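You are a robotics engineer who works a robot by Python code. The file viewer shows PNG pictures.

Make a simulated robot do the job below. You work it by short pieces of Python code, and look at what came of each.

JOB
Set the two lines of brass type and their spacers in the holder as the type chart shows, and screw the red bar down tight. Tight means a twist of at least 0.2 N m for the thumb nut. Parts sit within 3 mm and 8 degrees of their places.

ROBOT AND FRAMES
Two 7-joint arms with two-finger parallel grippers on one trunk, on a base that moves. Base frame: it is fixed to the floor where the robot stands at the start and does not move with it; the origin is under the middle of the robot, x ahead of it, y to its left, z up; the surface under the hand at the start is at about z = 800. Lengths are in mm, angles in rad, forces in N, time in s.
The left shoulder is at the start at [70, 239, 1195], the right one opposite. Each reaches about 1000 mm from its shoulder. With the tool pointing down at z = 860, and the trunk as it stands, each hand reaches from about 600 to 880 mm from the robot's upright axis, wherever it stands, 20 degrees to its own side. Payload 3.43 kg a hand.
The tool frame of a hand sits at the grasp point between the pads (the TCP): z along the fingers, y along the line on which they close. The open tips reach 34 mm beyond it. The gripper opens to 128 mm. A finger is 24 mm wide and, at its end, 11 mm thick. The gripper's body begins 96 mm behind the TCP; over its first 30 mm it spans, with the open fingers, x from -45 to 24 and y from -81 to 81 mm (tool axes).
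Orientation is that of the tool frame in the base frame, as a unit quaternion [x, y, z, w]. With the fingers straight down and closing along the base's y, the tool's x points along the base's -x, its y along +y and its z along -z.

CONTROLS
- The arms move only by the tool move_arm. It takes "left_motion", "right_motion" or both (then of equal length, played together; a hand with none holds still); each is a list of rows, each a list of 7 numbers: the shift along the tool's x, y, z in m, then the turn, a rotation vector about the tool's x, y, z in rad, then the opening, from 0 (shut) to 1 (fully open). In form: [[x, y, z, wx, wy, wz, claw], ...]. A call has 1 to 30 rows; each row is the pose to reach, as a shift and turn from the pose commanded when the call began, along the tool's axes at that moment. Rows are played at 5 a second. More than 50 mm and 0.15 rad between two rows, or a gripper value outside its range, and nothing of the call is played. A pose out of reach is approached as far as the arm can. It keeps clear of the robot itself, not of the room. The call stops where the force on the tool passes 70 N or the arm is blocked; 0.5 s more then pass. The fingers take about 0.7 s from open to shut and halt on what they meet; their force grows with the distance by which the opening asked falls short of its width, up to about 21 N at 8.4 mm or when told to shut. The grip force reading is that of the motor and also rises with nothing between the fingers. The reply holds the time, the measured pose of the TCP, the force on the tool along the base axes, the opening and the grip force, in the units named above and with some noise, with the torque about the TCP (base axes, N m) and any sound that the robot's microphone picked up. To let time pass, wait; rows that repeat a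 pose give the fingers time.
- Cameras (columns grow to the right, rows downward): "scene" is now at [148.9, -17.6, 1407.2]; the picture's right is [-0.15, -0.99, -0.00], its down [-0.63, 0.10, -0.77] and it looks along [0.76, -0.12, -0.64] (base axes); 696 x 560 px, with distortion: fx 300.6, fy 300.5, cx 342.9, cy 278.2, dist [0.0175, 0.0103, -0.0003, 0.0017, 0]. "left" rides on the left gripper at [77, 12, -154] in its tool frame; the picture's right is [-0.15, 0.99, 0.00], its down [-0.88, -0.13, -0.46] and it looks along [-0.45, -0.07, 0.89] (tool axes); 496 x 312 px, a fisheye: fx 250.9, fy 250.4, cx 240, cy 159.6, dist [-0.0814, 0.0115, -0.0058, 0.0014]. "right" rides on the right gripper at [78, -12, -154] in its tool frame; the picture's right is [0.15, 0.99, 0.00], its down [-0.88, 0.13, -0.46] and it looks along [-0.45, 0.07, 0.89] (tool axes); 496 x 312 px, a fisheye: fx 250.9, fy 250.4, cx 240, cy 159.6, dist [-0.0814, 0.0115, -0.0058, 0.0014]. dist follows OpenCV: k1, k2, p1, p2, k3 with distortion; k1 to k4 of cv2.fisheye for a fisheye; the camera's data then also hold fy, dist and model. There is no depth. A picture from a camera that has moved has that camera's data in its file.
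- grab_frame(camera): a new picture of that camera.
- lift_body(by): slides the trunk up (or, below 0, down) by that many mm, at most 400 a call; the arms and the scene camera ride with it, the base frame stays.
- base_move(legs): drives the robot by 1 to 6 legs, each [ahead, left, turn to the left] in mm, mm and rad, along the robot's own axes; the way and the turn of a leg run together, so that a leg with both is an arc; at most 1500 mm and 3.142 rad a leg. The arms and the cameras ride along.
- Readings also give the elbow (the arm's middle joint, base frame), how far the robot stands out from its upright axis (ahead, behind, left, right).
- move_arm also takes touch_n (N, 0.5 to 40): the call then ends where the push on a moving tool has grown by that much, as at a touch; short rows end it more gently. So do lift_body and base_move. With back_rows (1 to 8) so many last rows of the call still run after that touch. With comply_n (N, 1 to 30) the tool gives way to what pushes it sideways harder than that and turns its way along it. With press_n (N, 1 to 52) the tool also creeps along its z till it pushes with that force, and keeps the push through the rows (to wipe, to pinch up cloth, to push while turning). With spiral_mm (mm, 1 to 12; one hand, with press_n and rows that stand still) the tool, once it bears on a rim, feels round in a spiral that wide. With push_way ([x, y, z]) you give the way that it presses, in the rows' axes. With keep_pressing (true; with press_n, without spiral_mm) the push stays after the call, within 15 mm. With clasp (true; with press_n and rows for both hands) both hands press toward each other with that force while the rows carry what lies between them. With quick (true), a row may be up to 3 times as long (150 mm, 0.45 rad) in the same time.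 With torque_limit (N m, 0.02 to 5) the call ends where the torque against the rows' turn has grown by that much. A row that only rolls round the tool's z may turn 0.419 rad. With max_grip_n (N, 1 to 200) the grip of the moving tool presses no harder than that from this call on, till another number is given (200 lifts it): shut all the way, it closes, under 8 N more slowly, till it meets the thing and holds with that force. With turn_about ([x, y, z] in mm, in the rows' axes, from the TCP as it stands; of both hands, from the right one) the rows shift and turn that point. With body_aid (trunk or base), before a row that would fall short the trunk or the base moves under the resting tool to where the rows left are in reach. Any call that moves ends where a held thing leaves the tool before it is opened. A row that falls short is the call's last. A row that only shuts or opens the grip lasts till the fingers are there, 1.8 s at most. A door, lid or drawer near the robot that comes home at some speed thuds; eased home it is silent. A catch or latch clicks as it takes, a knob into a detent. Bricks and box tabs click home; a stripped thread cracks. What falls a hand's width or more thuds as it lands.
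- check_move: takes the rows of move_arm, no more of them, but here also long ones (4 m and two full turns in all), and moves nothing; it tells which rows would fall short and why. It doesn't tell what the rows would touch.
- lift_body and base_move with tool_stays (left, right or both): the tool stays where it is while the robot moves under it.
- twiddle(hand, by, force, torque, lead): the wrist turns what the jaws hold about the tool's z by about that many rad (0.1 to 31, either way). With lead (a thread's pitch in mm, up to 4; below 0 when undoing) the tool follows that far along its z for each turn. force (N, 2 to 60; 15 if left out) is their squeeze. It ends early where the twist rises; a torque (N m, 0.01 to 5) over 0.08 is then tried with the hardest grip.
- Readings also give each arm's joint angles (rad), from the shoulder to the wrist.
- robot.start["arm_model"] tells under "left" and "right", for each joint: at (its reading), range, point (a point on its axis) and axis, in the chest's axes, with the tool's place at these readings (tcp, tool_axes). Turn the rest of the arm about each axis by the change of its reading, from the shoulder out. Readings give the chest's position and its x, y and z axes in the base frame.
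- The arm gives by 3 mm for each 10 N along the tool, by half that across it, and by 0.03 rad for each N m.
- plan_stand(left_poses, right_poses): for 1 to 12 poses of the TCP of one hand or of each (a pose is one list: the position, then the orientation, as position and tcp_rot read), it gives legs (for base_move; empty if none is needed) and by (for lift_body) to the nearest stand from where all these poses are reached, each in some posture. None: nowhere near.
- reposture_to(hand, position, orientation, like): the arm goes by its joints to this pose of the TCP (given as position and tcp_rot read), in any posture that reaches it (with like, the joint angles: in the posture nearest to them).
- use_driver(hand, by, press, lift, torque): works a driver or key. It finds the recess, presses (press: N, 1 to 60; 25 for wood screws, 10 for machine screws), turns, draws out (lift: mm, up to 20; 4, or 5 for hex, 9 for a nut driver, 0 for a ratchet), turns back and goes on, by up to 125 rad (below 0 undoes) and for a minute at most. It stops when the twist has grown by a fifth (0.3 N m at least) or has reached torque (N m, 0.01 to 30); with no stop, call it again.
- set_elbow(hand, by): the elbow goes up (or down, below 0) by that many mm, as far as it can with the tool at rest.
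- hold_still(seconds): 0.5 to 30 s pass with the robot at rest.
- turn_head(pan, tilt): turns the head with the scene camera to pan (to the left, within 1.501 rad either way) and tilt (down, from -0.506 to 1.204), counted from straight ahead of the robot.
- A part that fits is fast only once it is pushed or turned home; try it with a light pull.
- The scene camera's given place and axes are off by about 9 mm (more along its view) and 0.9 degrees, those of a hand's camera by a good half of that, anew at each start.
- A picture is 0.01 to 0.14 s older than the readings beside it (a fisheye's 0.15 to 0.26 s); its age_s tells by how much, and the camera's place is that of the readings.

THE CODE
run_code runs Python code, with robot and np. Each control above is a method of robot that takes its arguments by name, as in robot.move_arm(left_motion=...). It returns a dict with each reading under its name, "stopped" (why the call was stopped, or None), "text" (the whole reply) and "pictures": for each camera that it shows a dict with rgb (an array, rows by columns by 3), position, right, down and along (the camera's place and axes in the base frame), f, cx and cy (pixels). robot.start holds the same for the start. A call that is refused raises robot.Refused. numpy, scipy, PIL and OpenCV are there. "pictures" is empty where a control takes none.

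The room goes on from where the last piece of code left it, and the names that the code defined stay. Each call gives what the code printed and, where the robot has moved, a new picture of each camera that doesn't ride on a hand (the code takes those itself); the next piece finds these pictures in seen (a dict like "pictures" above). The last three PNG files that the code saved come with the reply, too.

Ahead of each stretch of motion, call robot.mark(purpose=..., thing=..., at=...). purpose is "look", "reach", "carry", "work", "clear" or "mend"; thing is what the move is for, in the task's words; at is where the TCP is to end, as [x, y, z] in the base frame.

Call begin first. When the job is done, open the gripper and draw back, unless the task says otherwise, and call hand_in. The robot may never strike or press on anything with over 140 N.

Request:
begin()

```text
The code runs in /workdir/runs/start0.
clock: 0.0
left_position: [513.4, -96.2, 1116.1]
left_tcp_rot: [0.0, 1.0, 0.002, 0.0]
left_wrist_force: [0.3, -0.5, 0.2]
left_torque: [0.02, 0.01, 0.01]
left_grip_width: 127.9
left_finger_force: 0.1
left_joint angles: [1.735, 0.063, -1.335, 1.641, -1.389, 1.799, -1.524]
left_elbow: [491.5, 233.8, 1273.6]
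right_position: [378.7, -443.3, 1131.7]
right_tcp_rot: [-0.001, 1.0, -0.001, -0.001]
right_wrist_force: [0.4, -0.2, -0.7]
right_torque: [0.0, 0.01, -0.03]
right_grip_width: 128.0
right_finger_force: 0.0
right_joint angles: [1.618, 1.407, -1.04, 2.227, -1.19, 2.012, -2.234]
right_elbow: [164.8, -657.5, 1215.4]
trunk travel left (down, up): [-675.0, 265.0]
robot x, y, heading: [2.1, 2.6, -0.003]
stands out: [584.0, 299.0, 307.0, 738.0]
chest position: [4.9, -2.6, 1194.2]
chest axes: [[1.0, 0.0, -0.0034], [0.0, 1.0, 0.0022], [0.0034, -0.0022, 1.0]]
head pan, tilt: [-0.154, 0.689]
at 0 s; pictures: scene
```

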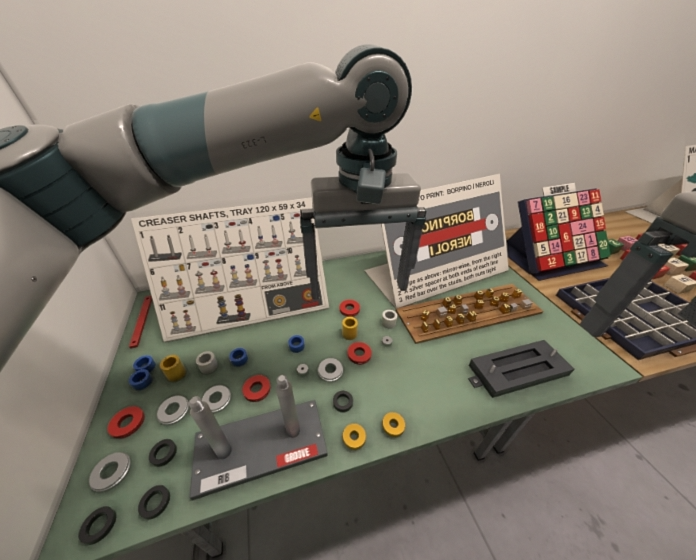

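```python
from PIL import Image
import cv2
print(robot.start.keys())
print(robot.start['arm_model'])
for c in ['scene','left','right']:
    r=robot.grab_frame(camera=c)
    p=r['pictures'][c]
    print({k:v for k,v in p.items() if k!='rgb'})
    im=Image.fromarray(p['rgb'])
    if c=='scene':
        im.crop((360,160,696,420)).resize((1344,1040),Image.LANCZOS).save(c+'.png')
    else:
        im.resize((992,624),Image.LANCZOS).save(c+'.png')
```

```text
dict_keys(['stopped', 'text', 'clock', 'left_position', 'left_tcp_rot', 'left_wrist_force', 'left_torque', 'left_grip_width', 'left_finger_force', 'left_joint angles', 'left_elbow', 'right_position', 'right_tcp_rot', 'right_wrist_force', 'right_torque', 'right_grip_width', 'right_finger_force', 'right_joint angles', 'right_elbow', 'trunk travel left (down, up)', 'robot x, y, heading', 'stands out', 'chest position', 'chest axes', 'head pan, tilt', 'pictures', 'arm_model'])
{'left': {'at': [1.73468, 0.06248, -1.33588, 1.63991, -1.38858, 1.79961, -1.52402], 'range': [[-1.15192, 2.96706], [-0.40143, 2.56563], [-2.56563, 2.56563], [0.03491, 2.51327], [-2.86234, 2.86234], [-2.00713, 2.00713], [-3.00197, 3.00197]], 'point': [[65.9, 165.9, 0.2], [65.9, 242.0, 0.1], [192.4, 250.1, 21.4], [488.2, 237.2, 79.1], [515.2, 132.4, 109.8], [504.5, -90.1, 162.4], [504.8, -90.3, 107.4]], 'axis': [[0.0, -1.0, 0.0022], [-0.1666, 0.0021, 0.986], [-0.9841, -0.0627, -0.1662], [0.1764, -0.2344, -0.956], [0.0469, 0.9721, -0.2297], [0.9989, -0.0467, 0.0062], [-0.0061, 0.0032, 1.0]], 'slides': [False, False, False, False, False, False, False], 'tcp': [505.9, -90.9, -73.6], 'tool_axes': [[-1.0, 0.0, -0.0061], [0.0, 1.0, -0.0032], [0.0061, -0.0032, -1.0]]}, 'right': {'at': [1.6174, 1.40708, -1.04074, 2.22652, -1.19066, 2.01149, -2.23437], 'range': [[-1.15192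, 2.96706], [-0.40143, 2.56563], [-2.56563, 2.56563], [0.03491, 2.51327], [-2.86234, 2.86234], [-2.00713, 2.00713], [-3.00197, 3.00197]], 'point': [[65.9, -160.7, 0.9], [65.9, -236.9, 1.1], [86.8, -363.7, 2.4], [162.5, -654.9, 23.4], [242.9, -600.7, 80.6], [369.8, -437.3, 178.4], [370.2, -437.5, 123.4]], 'axis': [[0.0, -1.0, 0.0022], [0.05, -0.0022, -0.9987], [0.1627, -0.9866, 0.0103], [-0.5413, -0.0806, 0.837], [0.5546, 0.714, 0.4274], [-0.7878, 0.6159, -0.0068], [0.0059, -0.0035, -1.0]], 'slides': [False, False, False, False, False, False, False], 'tcp': [371.2, -438.1, -57.6], 'tool_axes': [[-1.0, 0.0, -0.0059], [0.0, 1.0, -0.0035], [0.0059, -0.0035, -1.0]]}}
{'position': array([ 148.9,  -17.6, 1407.2]), 'right': array([-0.1531, -0.9882, -0.0016]), 'down': array([-0.6317,  0.0991, -0.7688]), 'along': array([ 0.7599, -0.1167, -0.6394]), 'f': 300.6, 'cx': 342.9, 'cy': 278.2, 'fy': 300.5, 'dist': array([ 0.0175,  0.0103, -0.0003,  0.0017,  0.    ]), 'model': 'radial', 'age_s': 0.049}
{'position': array([ 437.6,  -85. , 1270. ]), 'right': array([0.1456, 0.9893, 0.0015]), 'down': array([ 0.8807, -0.1302,  0.4555]), 'along': array([ 0.4508, -0.065 , -0.8903]), 'f': 250.9, 'cx': 240.0, 'cy': 159.6, 'fy': 250.4, 'dist': array([-0.0814,  0.0115, -0.0058,  0.0014]), 'model': 'fisheye', 'age_s': 0.197}
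{'position': array([ 301.7, -455.2, 1285.1]), 'right': array([-0.1462,  0.9892,  0.0017]), 'down': array([0.8811, 0.1294, 0.455 ]), 'along': array([ 0.4498,  0.068 , -0.8905]), 'f': 250.9, 'cx': 240.0, 'cy': 159.6, 'fy': 250.4, 'dist': array([-0.0814,  0.0115, -0.0058,  0.0014]), 'model': 'fisheye', 'age_s': 0.237}
at 0 s; pictures: scene.png, left.png, right.png
```

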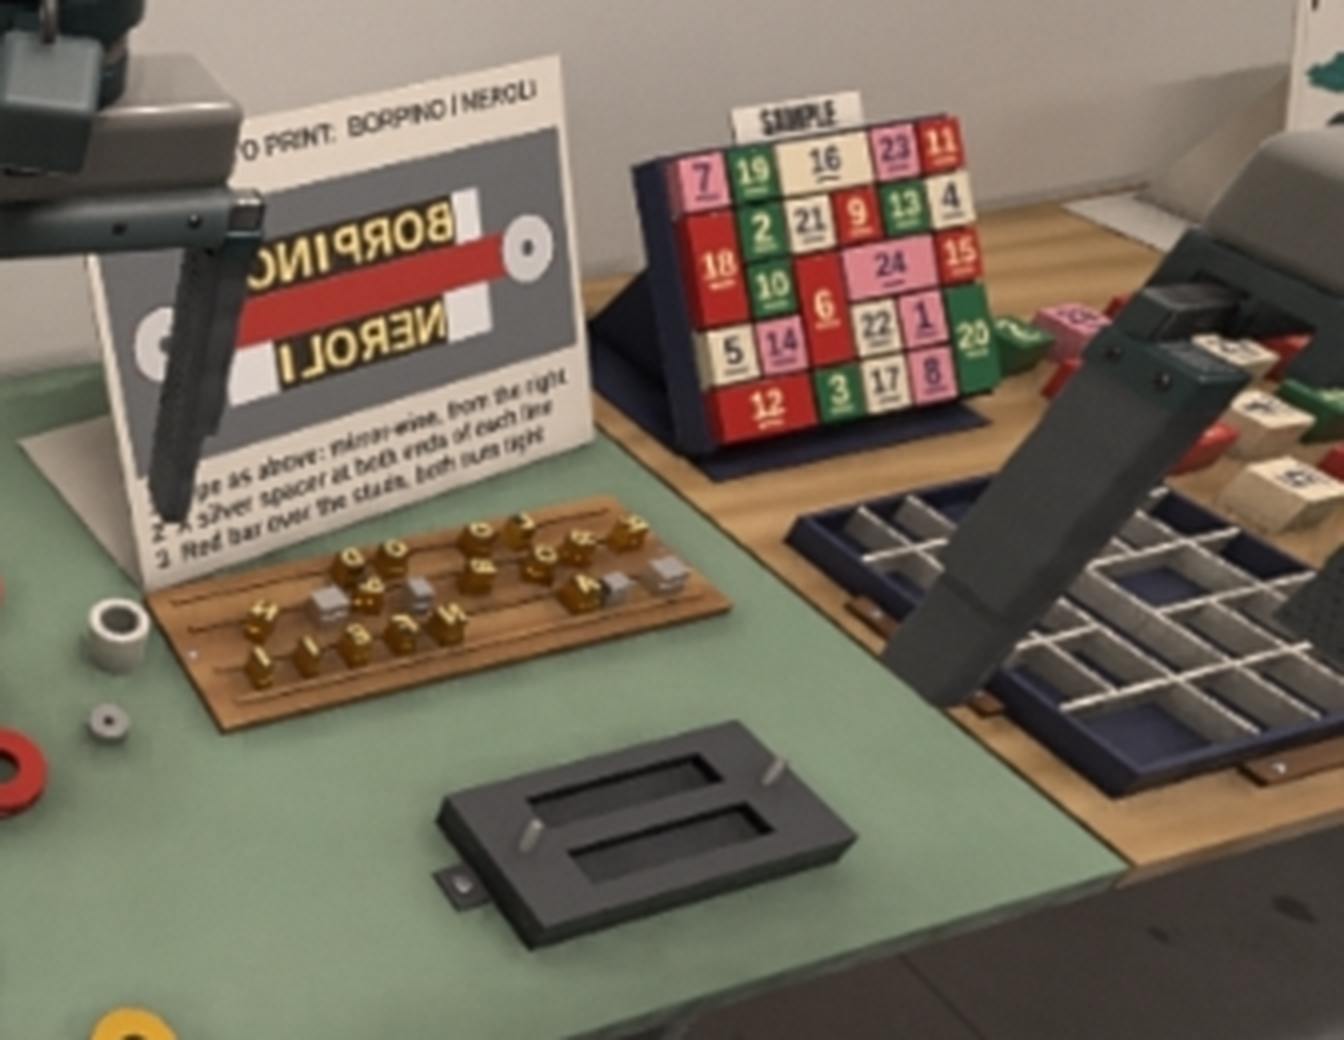

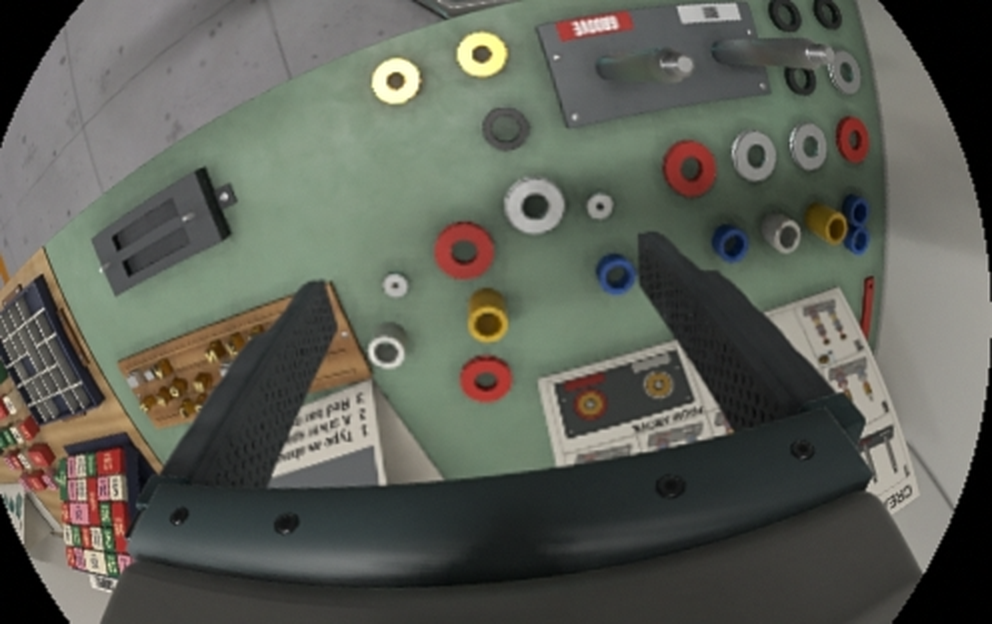

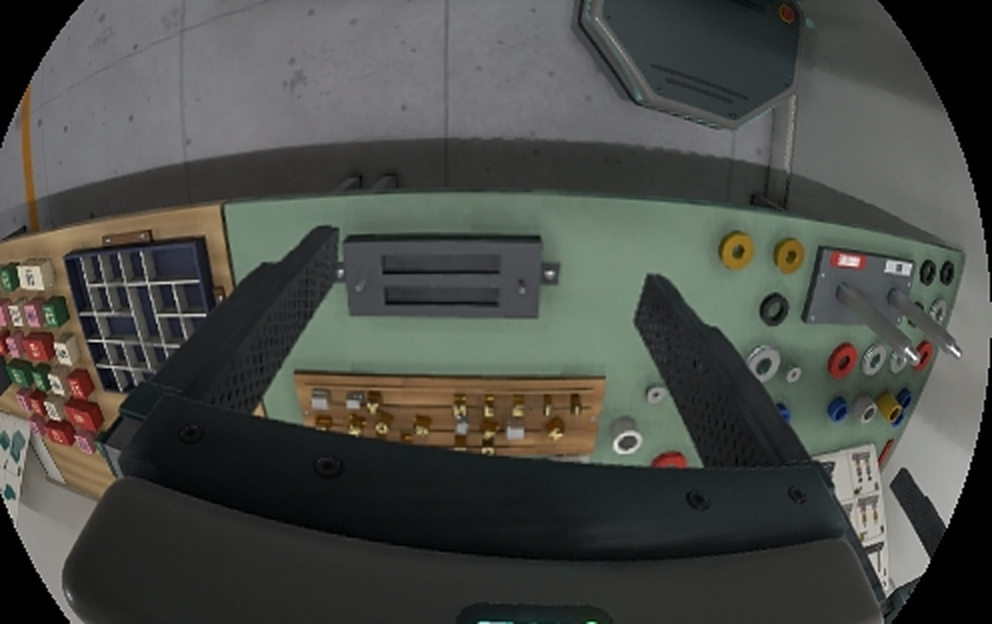

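```python
from scipy.spatial.transform import Rotation as Rot
import time
def grab(c,n=1):
    acc=None
    for i in range(n):
        r=robot.grab_frame(camera=c); p=dict(r['pictures'][c])
        acc=p['rgb'].astype(np.float32) if acc is None else acc+p['rgb']
    p['rgb']=acc/n
    p['r']={k:v for k,v in r.items() if k!='pictures'}
    return p
def Kof(p): return np.array([[p['f'],0,p['cx']],[0,p['fy'],p['cy']],[0,0,1.]])
def Rof(p):
    M=np.array([p['right'],p['down'],p['along']]).T
    u,s,vt=np.linalg.svd(M); return u@vt
def proj(p,P):
    P=np.atleast_2d(np.array(P,float)); Q=(P-p['position'])@Rof(p)
    if p['model']=='fisheye':
        r=np.hypot(Q[:,0],Q[:,1])+1e-12; th=np.arctan2(r,Q[:,2]); k=p['dist']
        td=th*(1+k[0]*th**2+k[1]*th**4+k[2]*th**6+k[3]*th**8)
        return np.c_[p['f']*td*Q[:,0]/r+p['cx'],p['fy']*td*Q[:,1]/r+p['cy']]
    else:
        x=Q[:,0]/Q[:,2];y=Q[:,1]/Q[:,2];k1,k2,p1,p2,k3=p['dist'];r2=x*x+y*y
        d=1+k1*r2+k2*r2**2+k3*r2**3
        return np.c_[p['f']*(x*d+2*p1*x*y+p2*(r2+2*x*x))+p['cx'],p['fy']*(y*d+p1*(r2+2*y*y)+2*p2*x*y)+p['cy']]
def ray(p,uv):
    uv=np.array(uv,float).reshape(-1,1,2)
    if p['model']=='fisheye': n=cv2.fisheye.undistortPoints(uv,Kof(p),np.array(p['dist'],float))
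    else: n=cv2.undistortPoints(uv,Kof(p),np.array(p['dist'],float))
    n=n.reshape(-1,2); d=np.c_[n,np.ones(len(n))]@Rof(p).T
    return d/np.linalg.norm(d,axis=1)[:,None]
def onz(p,uv,z):
    d=ray(p,uv); t=(z-p['position'][2])/d[:,2]; return p['position']+d*t[:,None]
def tri(obs):
    A=np.zeros((3,3));b=np.zeros(3)
    for p,uv in obs:
        d=ray(p,uv)[0];M=np.eye(3)-np.outer(d,d);A+=M;b+=M@p['position']
    X=np.linalg.solve(A,b)
    return X,[np.round(proj(p,X)[0]-uv,1) for p,uv in obs]
def save(a,name): Image.fromarray(np.clip(a,0,255).astype(np.uint8)).save(name)
def crop(p,box,s,name,gain=1,grid=10):
    x0,y0,x1,y1=box
    a=cv2.resize(p['rgb'][y0:y1,x0:x1].astype(np.float32),None,fx=s,fy=s,interpolation=cv2.INTER_CUBIC)*gain
    a=np.clip(a,0,255).astype(np.uint8).copy()
    if grid:
        for x in range((x0//grid+1)*grid,x1,grid):
            X=int((x-x0+.5)*s); cv2.line(a,(X,0),(X,8),(255,255,0),1); cv2.putText(a,str(x),(X-12,20),0,0.38,(255,255,0),1)
        for y in range((y0//grid+1)*grid,y1,grid):
            Y=int((y-y0+.5)*s); cv2.line(a,(0,Y),(8,Y),(255,255,0),1); cv2.putText(a,str(y),(10,Y+4),0,0.38,(255,255,0),1)
    if name: save(a,name)
    return a
def ortho(p,xr,yr,z,s,name=None,gain=1,grid=10,gamma=1):
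    # picture: up = +x, right = -y
    H=int((xr[1]-xr[0])*s);W=int((yr[1]-yr[0])*s)
    X=xr[1]-(np.arange(H)+.5)/s;Y=yr[1]-(np.arange(W)+.5)/s
    XX,YY=np.meshgrid(X,Y,indexing='ij')
    uv=proj(p,np.c_[XX.ravel(),YY.ravel(),np.full(XX.size,z)]).reshape(H,W,2).astype(np.float32)
    a=cv2.remap(p['rgb'].astype(np.float32),uv[...,0],uv[...,1],cv2.INTER_CUBIC)*gain
    a=(255*np.clip(a/255,0,1)**gamma).astype(np.uint8).copy()
    if grid:
        for x in range(int(np.ceil(xr[0]/grid))*grid,int(xr[1]),grid):
            v=int((xr[1]-x)*s);cv2.line(a,(0,v),(8,v),(0,255,255),1);cv2.putText(a,str(x),(10,v+4),0,0.38,(0,255,255),1)
        for y in range(int(np.ceil(yr[0]/grid))*grid,int(yr[1]),grid):
            u=int((yr[1]-y)*s);cv2.line(a,(u,0),(u,8),(0,255,255),1);cv2.putText(a,str(y),(u-16,20),0,0.38,(0,255,255),1)
    if name: save(a,name)
    return a
t=time.time()
S0=grab('scene',8);L0=grab('left',8);R0=grab('right',8)
print(time.time()-t,S0['r']['clock'],R0['r']['clock'])
ortho(S0,(330,800),(-600,350),800,1.5,'a.png',grid=50)
ortho(R0,(330,800),(-600,350),800,1.5,'b.png',grid=50)
ortho(L0,(330,800),(-600,350),800,1.5,'c.png',grid=50)
```

```text
Traceback (most recent call last):
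  File "code2", line 69, in <module>
    print(time.time()-t,S0['r']['clock'],R0['r']['clock'])
                        ~~~~~~~^^^^^^^^^
KeyError: 'clock'
at 0 s; pictures: none, as the robot has not moved
```

```python
print(S0['r'])
ortho(S0,(330,800),(-600,350),800,1.5,'a.png',grid=50)
ortho(R0,(330,800),(-600,350),800,1.5,'b.png',grid=50)
ortho(L0,(330,800),(-600,350),800,1.5,'c.png',grid=50)
```

```text
{'stopped': None, 'text': 'taken', 'taken': ''}
at 0 s; pictures: a.png, b.png, c.png
```

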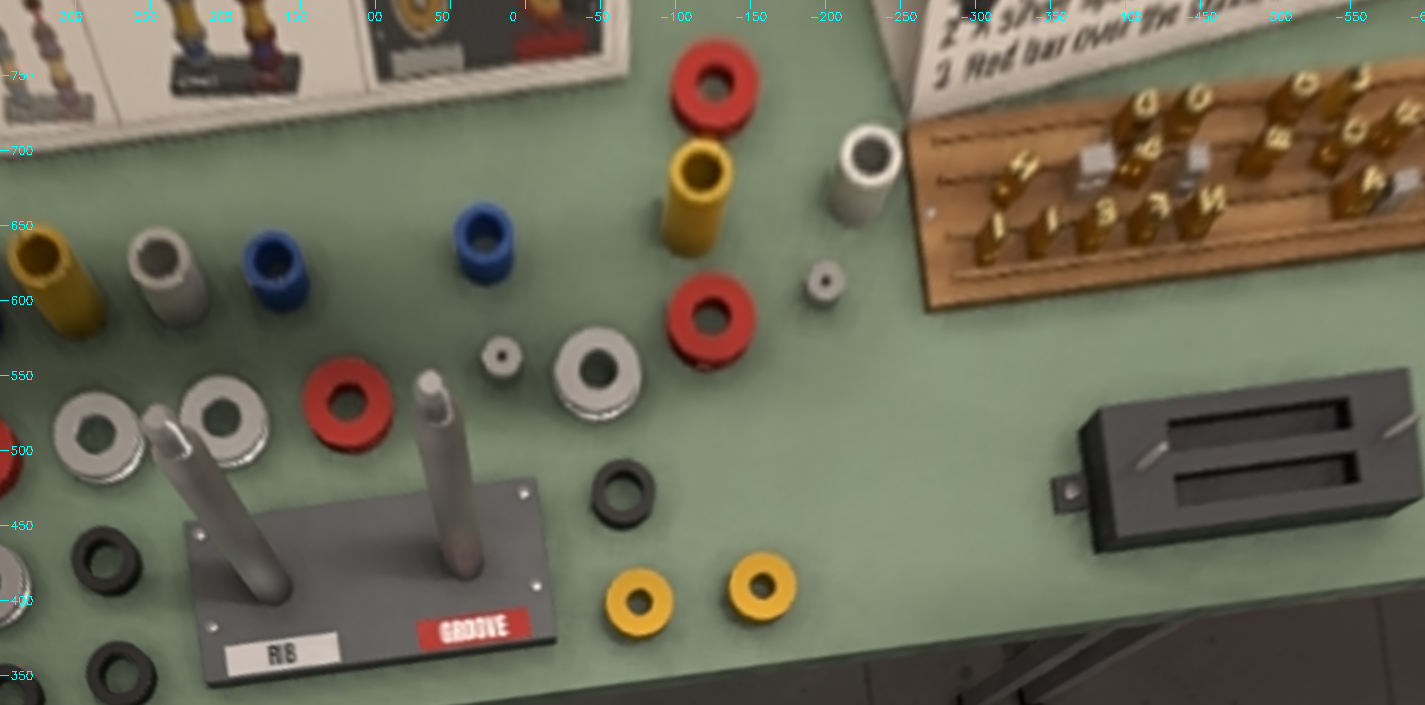

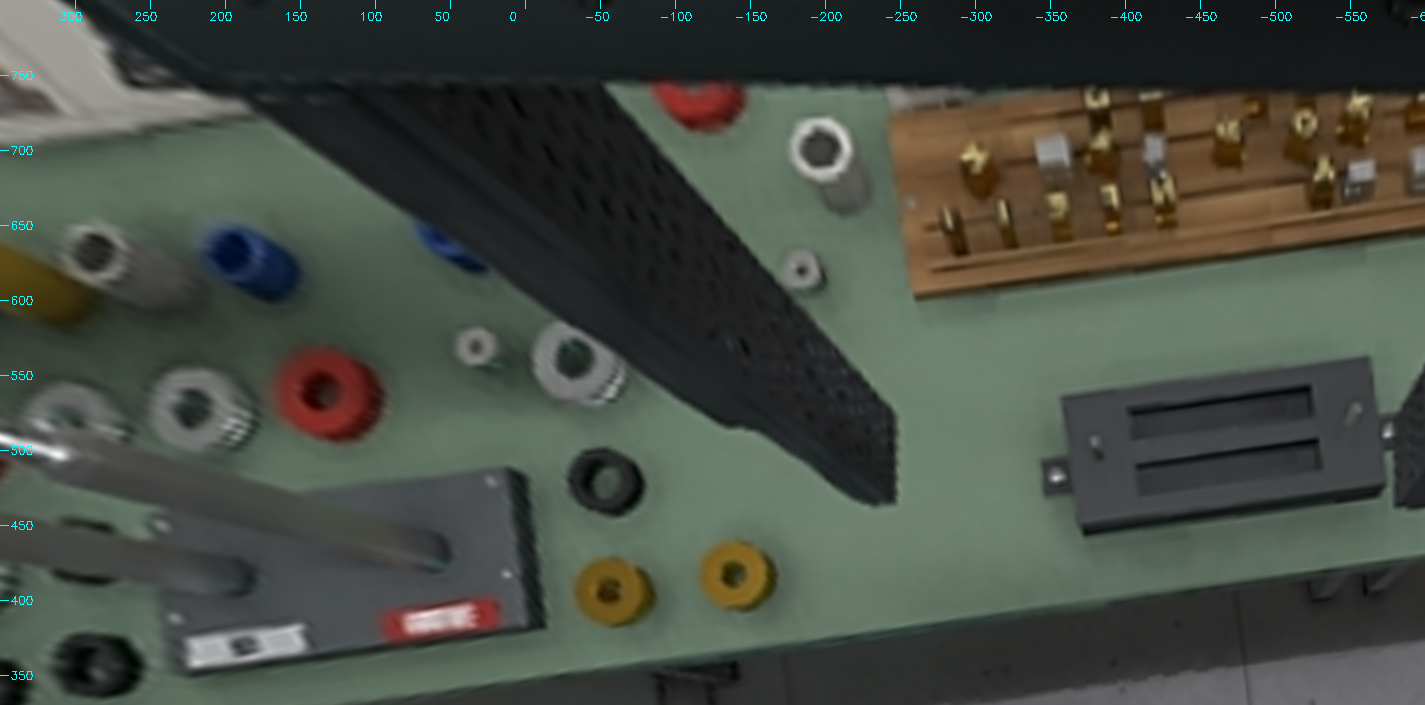

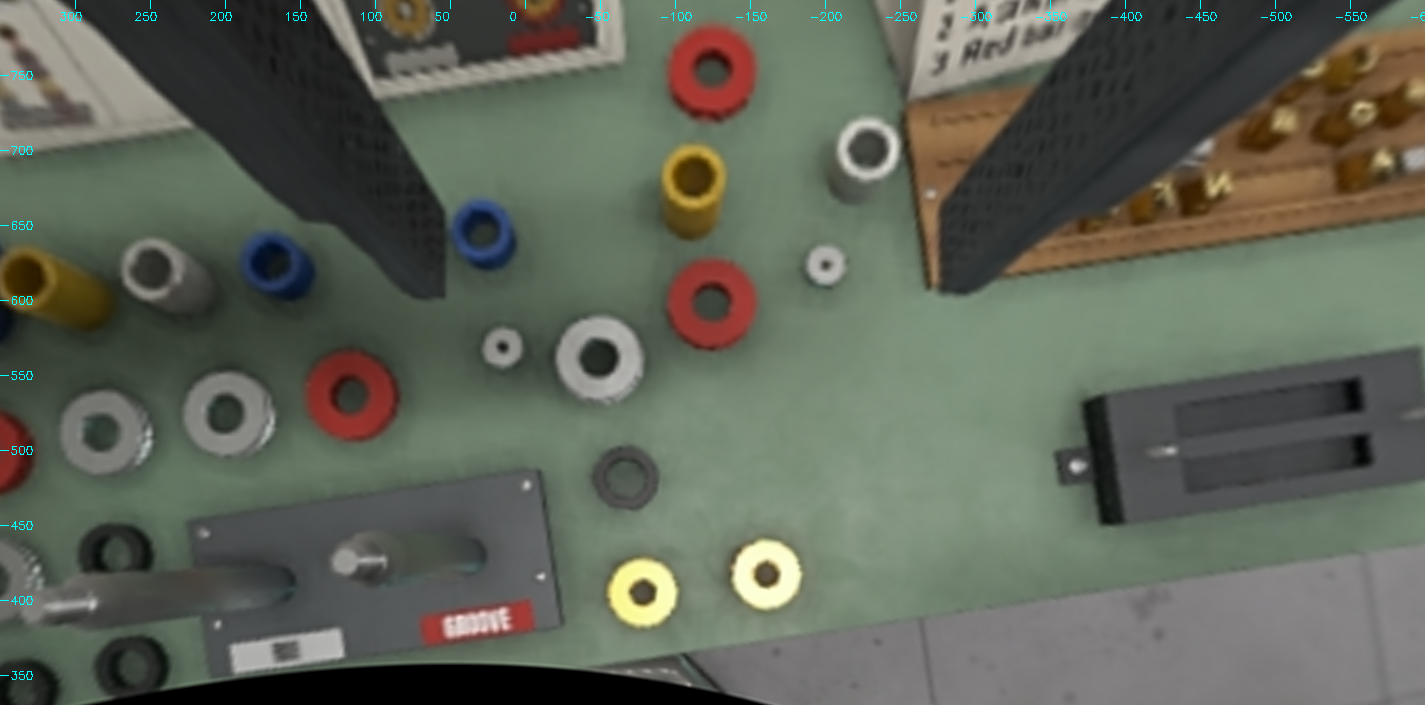

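```python
crop(S0,(90,250,230,400),7,'a.png')
crop(S0,(380,165,550,350),7,'b.png')
crop(R0,(140,170,340,240),7,'c.png')
print(onz(S0,[(147,297),(134,347)],805), onz(L0,[(435,139),(432,168)],805), onz(R0,[(445,220),(440,226)],805))
```

```text
[[868.26591969 447.20695431 805.        ]
 [683.8849103  417.21560277 805.        ]] [[688.29473776 415.68320557 805.        ]
 [781.78255218 428.51281616 805.        ]] [[693.19821242 428.07532949 805.        ]
 [723.25677204 415.07321935 805.        ]]
at 0 s; pictures: a.png, b.png, c.png
```

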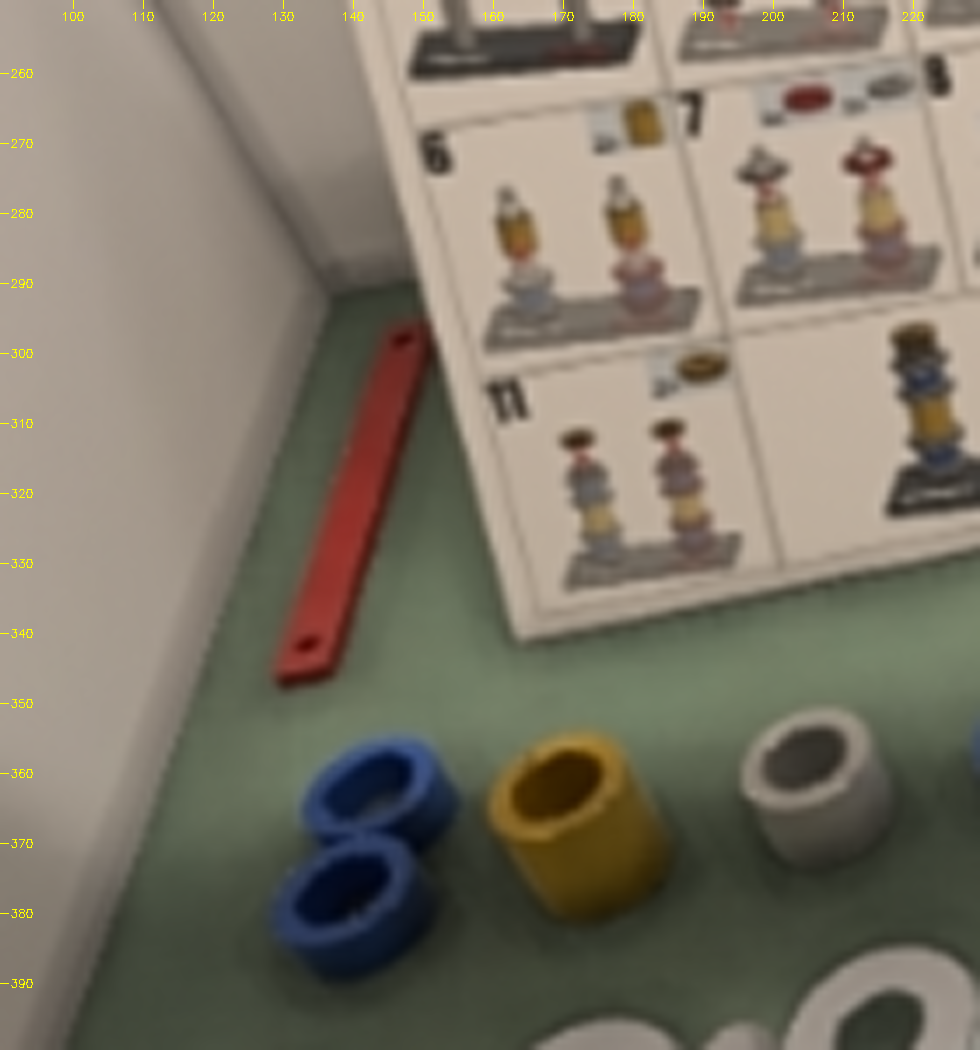

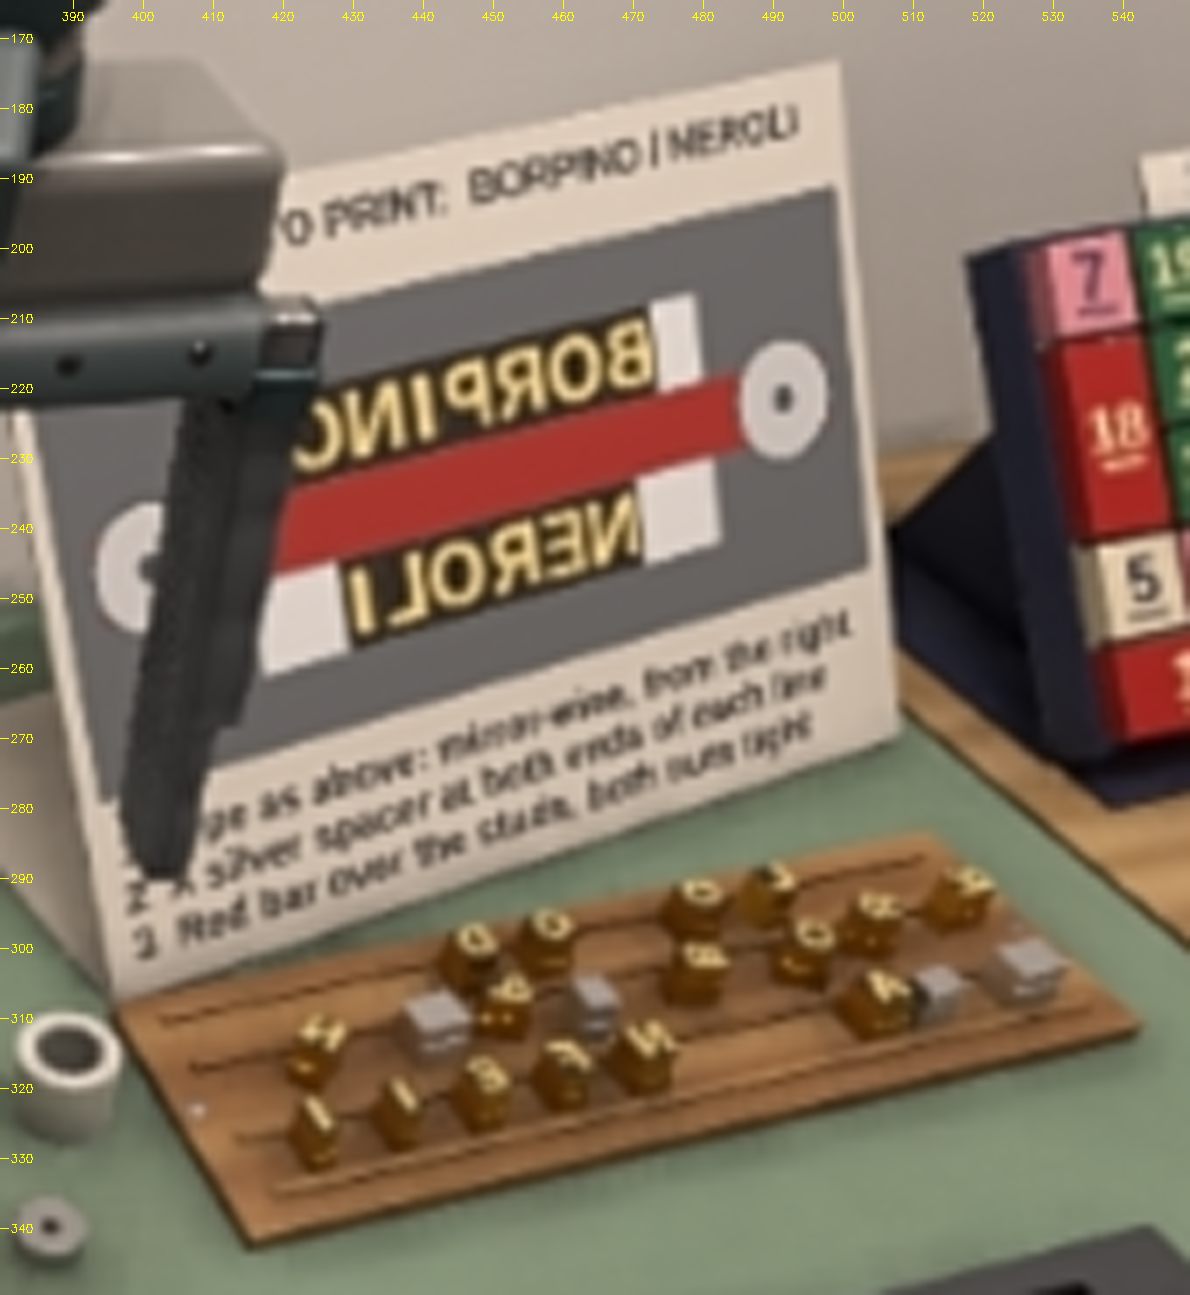

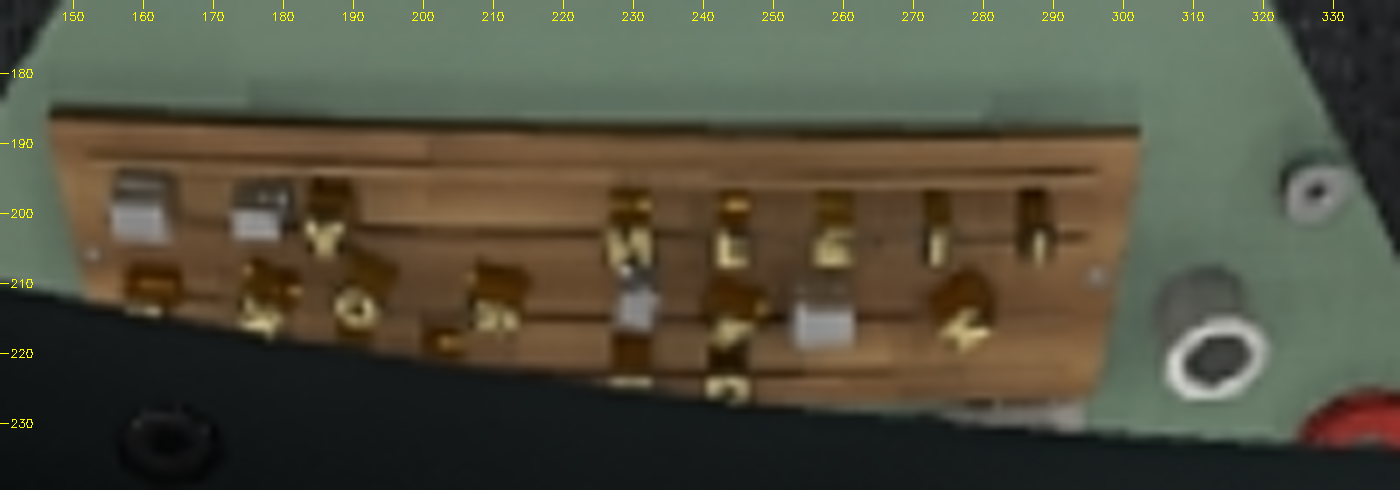

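```python
np.set_printoptions(precision=2,suppress=True,linewidth=160)
# chart plane from the scene picture
A,B=onz(S0,[(396.5,308),(508,270.5)],800)
print('chart bottom',A,B)
e=(B-A)/np.linalg.norm(B-A)
d=ray(S0,(499,173))[0]; t=((B-S0['position'])@e)/(d@e); T=S0['position']+t*d; print('top right',T,T-B)
A2,B2=onz(S0,[(163.5,340.5),(329,306)],800); print('creaser chart',A2,B2)
e2=(B2-A2)/np.linalg.norm(B2-A2)
d=ray(S0,(131,218))[0]; t=((A2-S0['position'])@e2)/(d@e2); T2=S0['position']+t*d; print('top left',T2,T2-A2)
print('table left edge',onz(S0,[(136.5,291.5),(98,399),(60,512)],800))
print('table front',onz(S0,[(300,498),(640,378)],800))
ortho(S0,(450,1000),(150,600),800,2,'a.png',grid=50)
crop(S0,(460,325,590,405),9,'b.png')
crop(R0,(160,108,290,168),9,'c.png',gain=1.5)
AM=robot.start['arm_model']
def fk_chest(hand,q,full=False):
    m=AM[hand];R=np.eye(3);t=np.zeros(3);pts=[];axs=[]
    for i in range(7):
        a=np.array(m['axis'][i]);a=a/np.linalg.norm(a);p=np.array(m['point'][i])
        pts.append(R@p+t);axs.append(R@a)
        Ri=Rot.from_rotvec(a*(q[i]-m['at'][i])).as_matrix()
        t=R@(p-Ri@p)+t;R=R@Ri
    P=R@np.array(m['tcp'])+t;Rt=R@np.array(m['tool_axes']).T
    return (P,Rt,np.array(pts),np.array(axs)) if full else (P,Rt)
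print(np.linalg.norm(np.diff(np.array(AM['right']['point']),axis=0),axis=1))
```

```text
chart bottom [ 717.27 -257.46  800.  ] [ 826.28 -660.35  800.  ]
top right [ 973.3  -620.58 1064.77] [147.02  39.78 264.77]
creaser chart [697.92 356.04 800.  ] [754.45 -70.43 800.  ]
top left [ 854.87  376.84 1061.44] [156.94  20.8  261.44]
table left edge [[904.5  489.63 800.  ]
 [556.9  443.22 800.  ]
 [362.14 409.61 800.  ]]
table front [[ 313.91   30.81  800.  ]
 [ 428.98 -721.27  800.  ]]
[ 76.2  128.52 301.61 112.58 228.84  55.  ]
at 0 s; pictures: a.png, b.png, c.png
```

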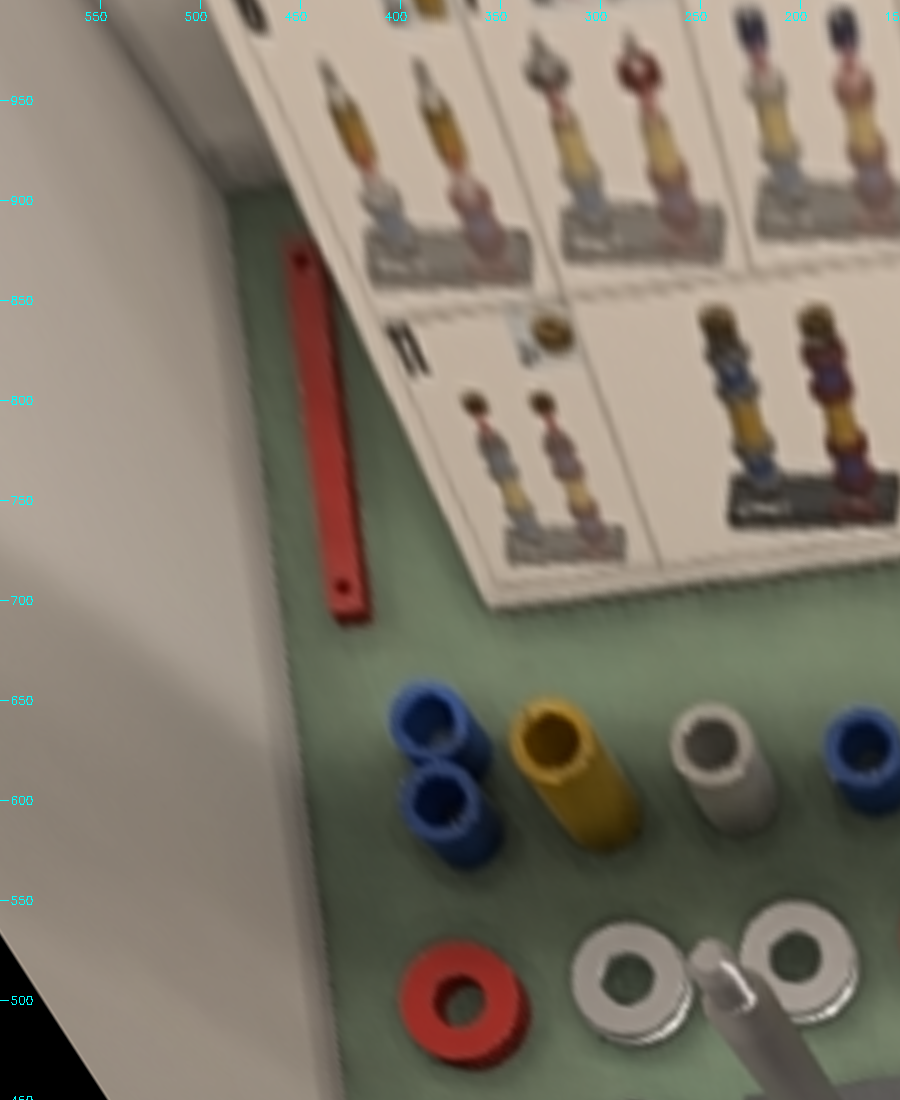

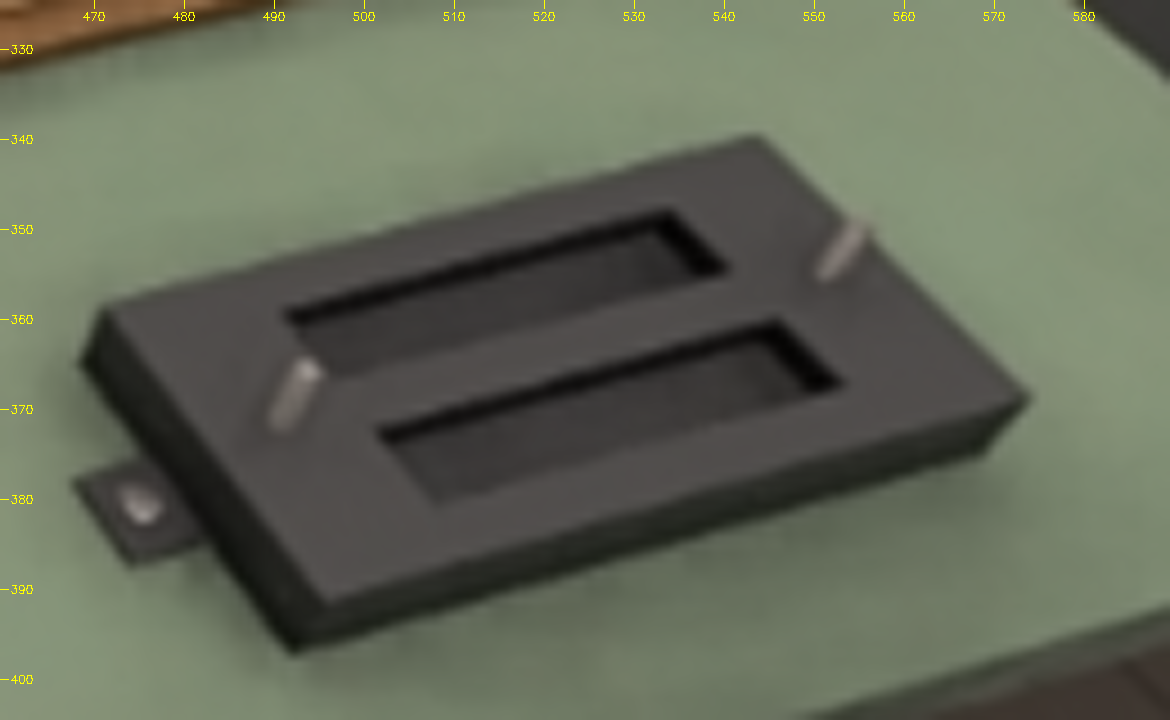

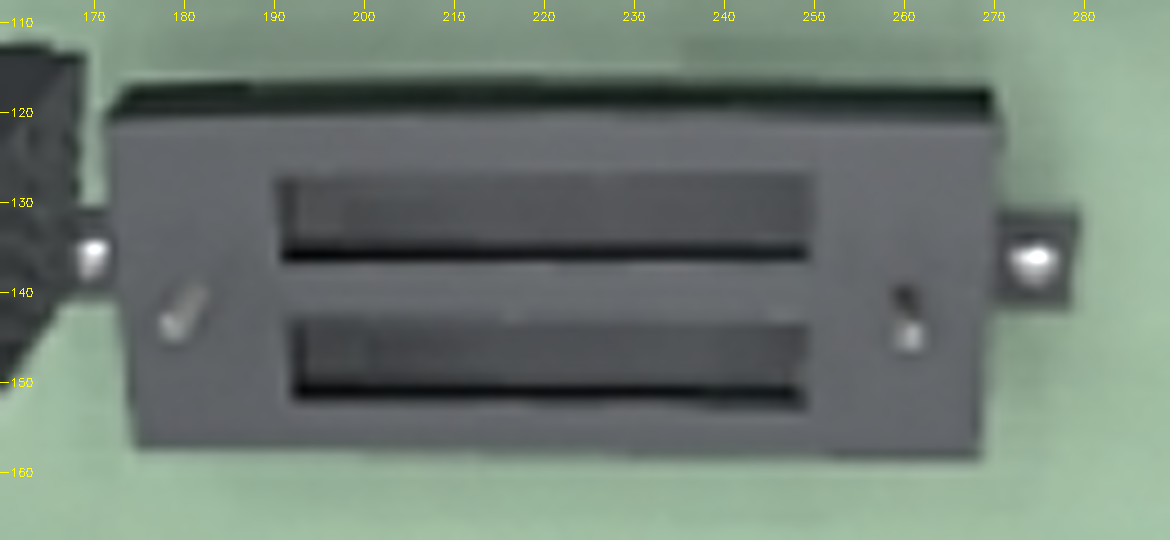

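```python
ST=dict(robot.start)
def pose(hand,r=None):
    r=r or ST
    return np.array(r[hand+'_position'],float),Rot.from_quat(r[hand+'_tcp_rot']).as_matrix()
def Rdown(deg):
    # tool x points along base azimuth deg, fingers down
    a=np.radians(deg);x=np.array([np.cos(a),np.sin(a),0]);z=np.array([0,0,-1.])
    return np.array([x,np.cross(z,x),z]).T
def row(P0,R0_,P,R,g):
    return [*map(float,R0_.T@(np.array(P)-P0)/1000),*map(float,Rot.from_matrix(R0_.T@R).as_rotvec()),float(g)]
from scipy.optimize import least_squares
def ik(hand,P,R,q0,w=0.02):
    lim=np.array(AM[hand]['range']);mid=lim.mean(1);half=(lim[:,1]-lim[:,0])/2
    def f(q):
        p,r=fk_chest(hand,q)
        return np.r_[(p-P)/10,Rot.from_matrix(r.T@R).as_rotvec()*30,w*((q-mid)/half)**5*10,w*(q-q0)*.3]
    s=least_squares(f,np.clip(q0,lim[:,0]+1e-3,lim[:,1]-1e-3),bounds=(lim[:,0],lim[:,1]))
    return s.x,np.linalg.norm(s.fun[:6]),np.min(np.minimum(s.x-lim[:,0],lim[:,1]-s.x))
P0,Rr=pose('right')
tg={'holdL':(480,-410,850),'holdR':(520,-520,850),'trayFL':(635,-290,850),'trayBR':(745,-590,850),'trayBL':(715,-385,850)}
for bx,by in [(0,0),(50,-100),(60,-200),(80,-300)]:
    print('base',bx,by)
    for k,v in tg.items():
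        P=np.array(v)-[bx,by,0]
        q,e,m=ik('right',P-np.array(ST['chest position']),Rdown(97),np.array(AM['right']['at']))
        c=robot.check_move(right_motion=[row(P0,Rr,P,Rdown(97),.3)])
        print(k,q,round(e,2),round(m,2),fk_chest('right',q,1)[2][3]+ST['chest position'],c['text'][:150])
```

```text
base 0 0
holdL [ 1.34  1.24 -1.61  2.06 -1.76  1.38 -0.85] 0.0 0.45 [ 236.38 -633.97 1156.09] every row is in reach
holdR [ 1.32  1.3  -1.56  1.77 -1.68  1.36 -1.21] 0.0 0.65 [ 213.79 -643.08 1160.15] every row is in reach
trayFL [ 1.46  0.78 -1.7   1.63 -1.66  1.37 -0.83] 0.0 0.64 [ 395.58 -518.11 1157.2 ] every row is in reach
trayBR [ 1.4   0.58 -1.54  0.24 -1.54  1.42 -2.03] 0.03 0.21 [ 441.73 -447.62 1134.86] every row is in reach
trayBL [ 1.45  0.74 -1.68  1.2  -1.58  1.37 -1.22] 0.0 0.64 [ 406.08 -504.89 1153.87] every row is in reach
base 50 -100
holdL [ 1.37  1.11 -1.69  2.3  -1.84  1.41 -0.48] 0.0 0.22 [ 284.96 -609.03 1149.02] every row is in reach
holdR [ 1.32  1.27 -1.59  2.08 -1.76  1.38 -0.87] 0.0 0.44 [ 222.55 -639.54 1156.65] every row is in reach
trayFL [ 1.48  0.67 -1.74  1.81 -1.7   1.37 -0.53] 0.0 0.64 [ 425.2  -479.39 1157.75] every row is in reach
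trayBR [ 1.43  0.87 -1.65  1.14 -1.57  1.37 -1.42] 0.0 0.64 [ 368.41 -546.48 1153.47] every row is in reach
trayBL [ 1.47  0.72 -1.7   1.51 -1.63  1.37 -0.89] 0.0 0.64 [ 411.84 -497.89 1156.8 ] every row is in reach
base 60 -200
holdL [ 1.43  0.85 -1.77  2.34 -1.85  1.42 -0.17] 0.0 0.17 [ 374.36 -539.6  1146.87] every row is in reach
holdR [ 1.38  1.1  -1.68  2.2  -1.8   1.4  -0.56] 0.0 0.31 [ 291.13 -605.69 1151.5 ] every row is in reach
trayFL [ 1.49  0.46 -1.76  1.78 -1.69  1.36 -0.36] 0.0 0.64 [ 466.84 -402.02 1159.29] right hand would fall short: row 1 (row 1: the arm would meet the other arm; short by 179.0 mm and 0.524 rad; the last pose is in reach with the trunk
trayBR [ 1.45  0.82 -1.68  1.34 -1.61  1.37 -1.16] 0.0 0.64 [ 384.95 -529.82 1155.54] every row is in reach
trayBL [ 1.48  0.57 -1.73  1.55 -1.64  1.36 -0.7 ] 0.0 0.64 [ 447.55 -442.45 1157.52] every row is in reach
base 80 -300
holdL [ 1.47  0.56 -1.83  2.33 -1.85  1.41  0.12] 0.0 0.18 [ 448.73 -438.61 1149.71] every row is in reach
holdR [ 1.43  0.86 -1.76  2.29 -1.83  1.41 -0.24] 0.0 0.23 [ 369.46 -544.8  1148.91] every row is in reach
trayFL [ 1.5   0.25 -1.78  1.71 -1.67  1.36 -0.21] 0.0 0.65 [ 492.42 -314.06 1160.15] right hand would fall short: row 1 (row 1: the arm would meet the other arm; short by 269.0 mm and 0.698 rad; the last pose is in reach with the trunk
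trayBR [ 1.47  0.73 -1.7   1.51 -1.63  1.37 -0.9 ] 0.0 0.64 [ 409.85 -500.5  1156.78] every row is in reach
trayBL [ 1.49  0.4  -1.75  1.55 -1.64  1.36 -0.52] 0.0 0.65 [ 476.76 -375.1  1158.34] right hand would fall short: row 1 (row 1: the arm would meet the other arm; short by 193.0 mm and 0.541 rad; another posture of the arm reaches the l
at 0 s; pictures: scene
```

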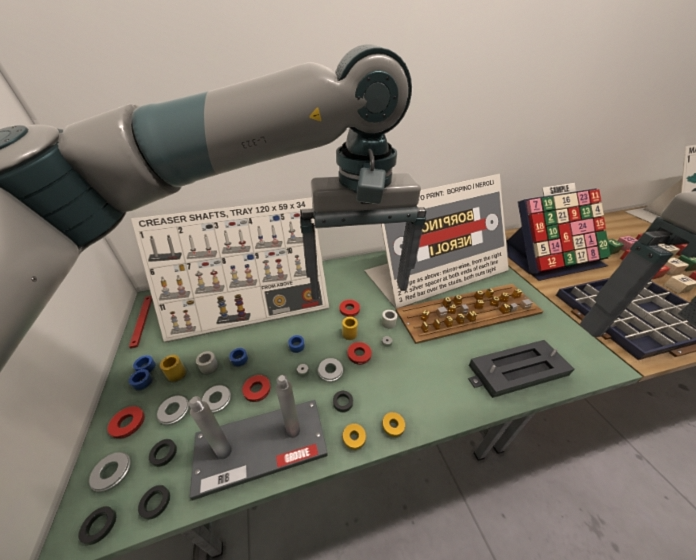

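```python
ps=[robot.grab_frame(camera='right')['pictures']['right'] for i in range(4)]
for p in ps: print(p['position'],p['along'].tolist(),p['age_s'])
robot.mark(purpose='reach',thing='brass type in the tray',at=[680,-440,930])
ST=robot.base_move(legs=[[50,-130,0]])
print(ST['text'])
```

```text
[ 301.7 -455.2 1285.1] [0.4498, 0.068, -0.8905] 0.237
[ 301.7 -455.2 1285.1] [0.4498, 0.068, -0.8905] 0.237
[ 301.7 -455.2 1285.1] [0.4498, 0.068, -0.8905] 0.237
[ 301.7 -455.2 1285.1] [0.4498, 0.068, -0.8905] 0.237
clock: 2.1
left_position: [564.1, -226.1, 1117.5]
left_tcp_rot: [0.0, 1.0, 0.002, -0.001]
left_wrist_force: [0.4, 1.1, -0.9]
left_torque: [0.02, -0.01, 0.0]
left_grip_width: 127.9
left_finger_force: 0.1
left_joint angles: [1.735, 0.063, -1.335, 1.639, -1.388, 1.801, -1.524]
left_elbow: [537.2, 103.8, 1272.4]
right_position: [429.1, -574.1, 1131.8]
right_tcp_rot: [-0.001, 1.0, -0.001, -0.001]
right_wrist_force: [-0.6, -0.5, -0.5]
right_torque: [-0.03, -0.01, -0.02]
right_grip_width: 128.0
right_finger_force: 0.0
right_joint angles: [1.618, 1.407, -1.04, 2.225, -1.19, 2.012, -2.234]
right_elbow: [216.0, -791.4, 1219.4]
trunk travel left (down, up): [-675.0, 265.0]
robot x, y, heading: [50.7, -132.4, -0.004]
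stands out: [584.0, 299.0, 308.0, 737.0]
chest position: [53.4, -133.3, 1194.0]
chest axes: [[1.0, -0.0001, -0.0033], [0.0001, 1.0, 0.0015], [0.0033, -0.0015, 1.0]]
head pan, tilt: [-0.154, 0.689]
at 2 s; pictures: scene
```

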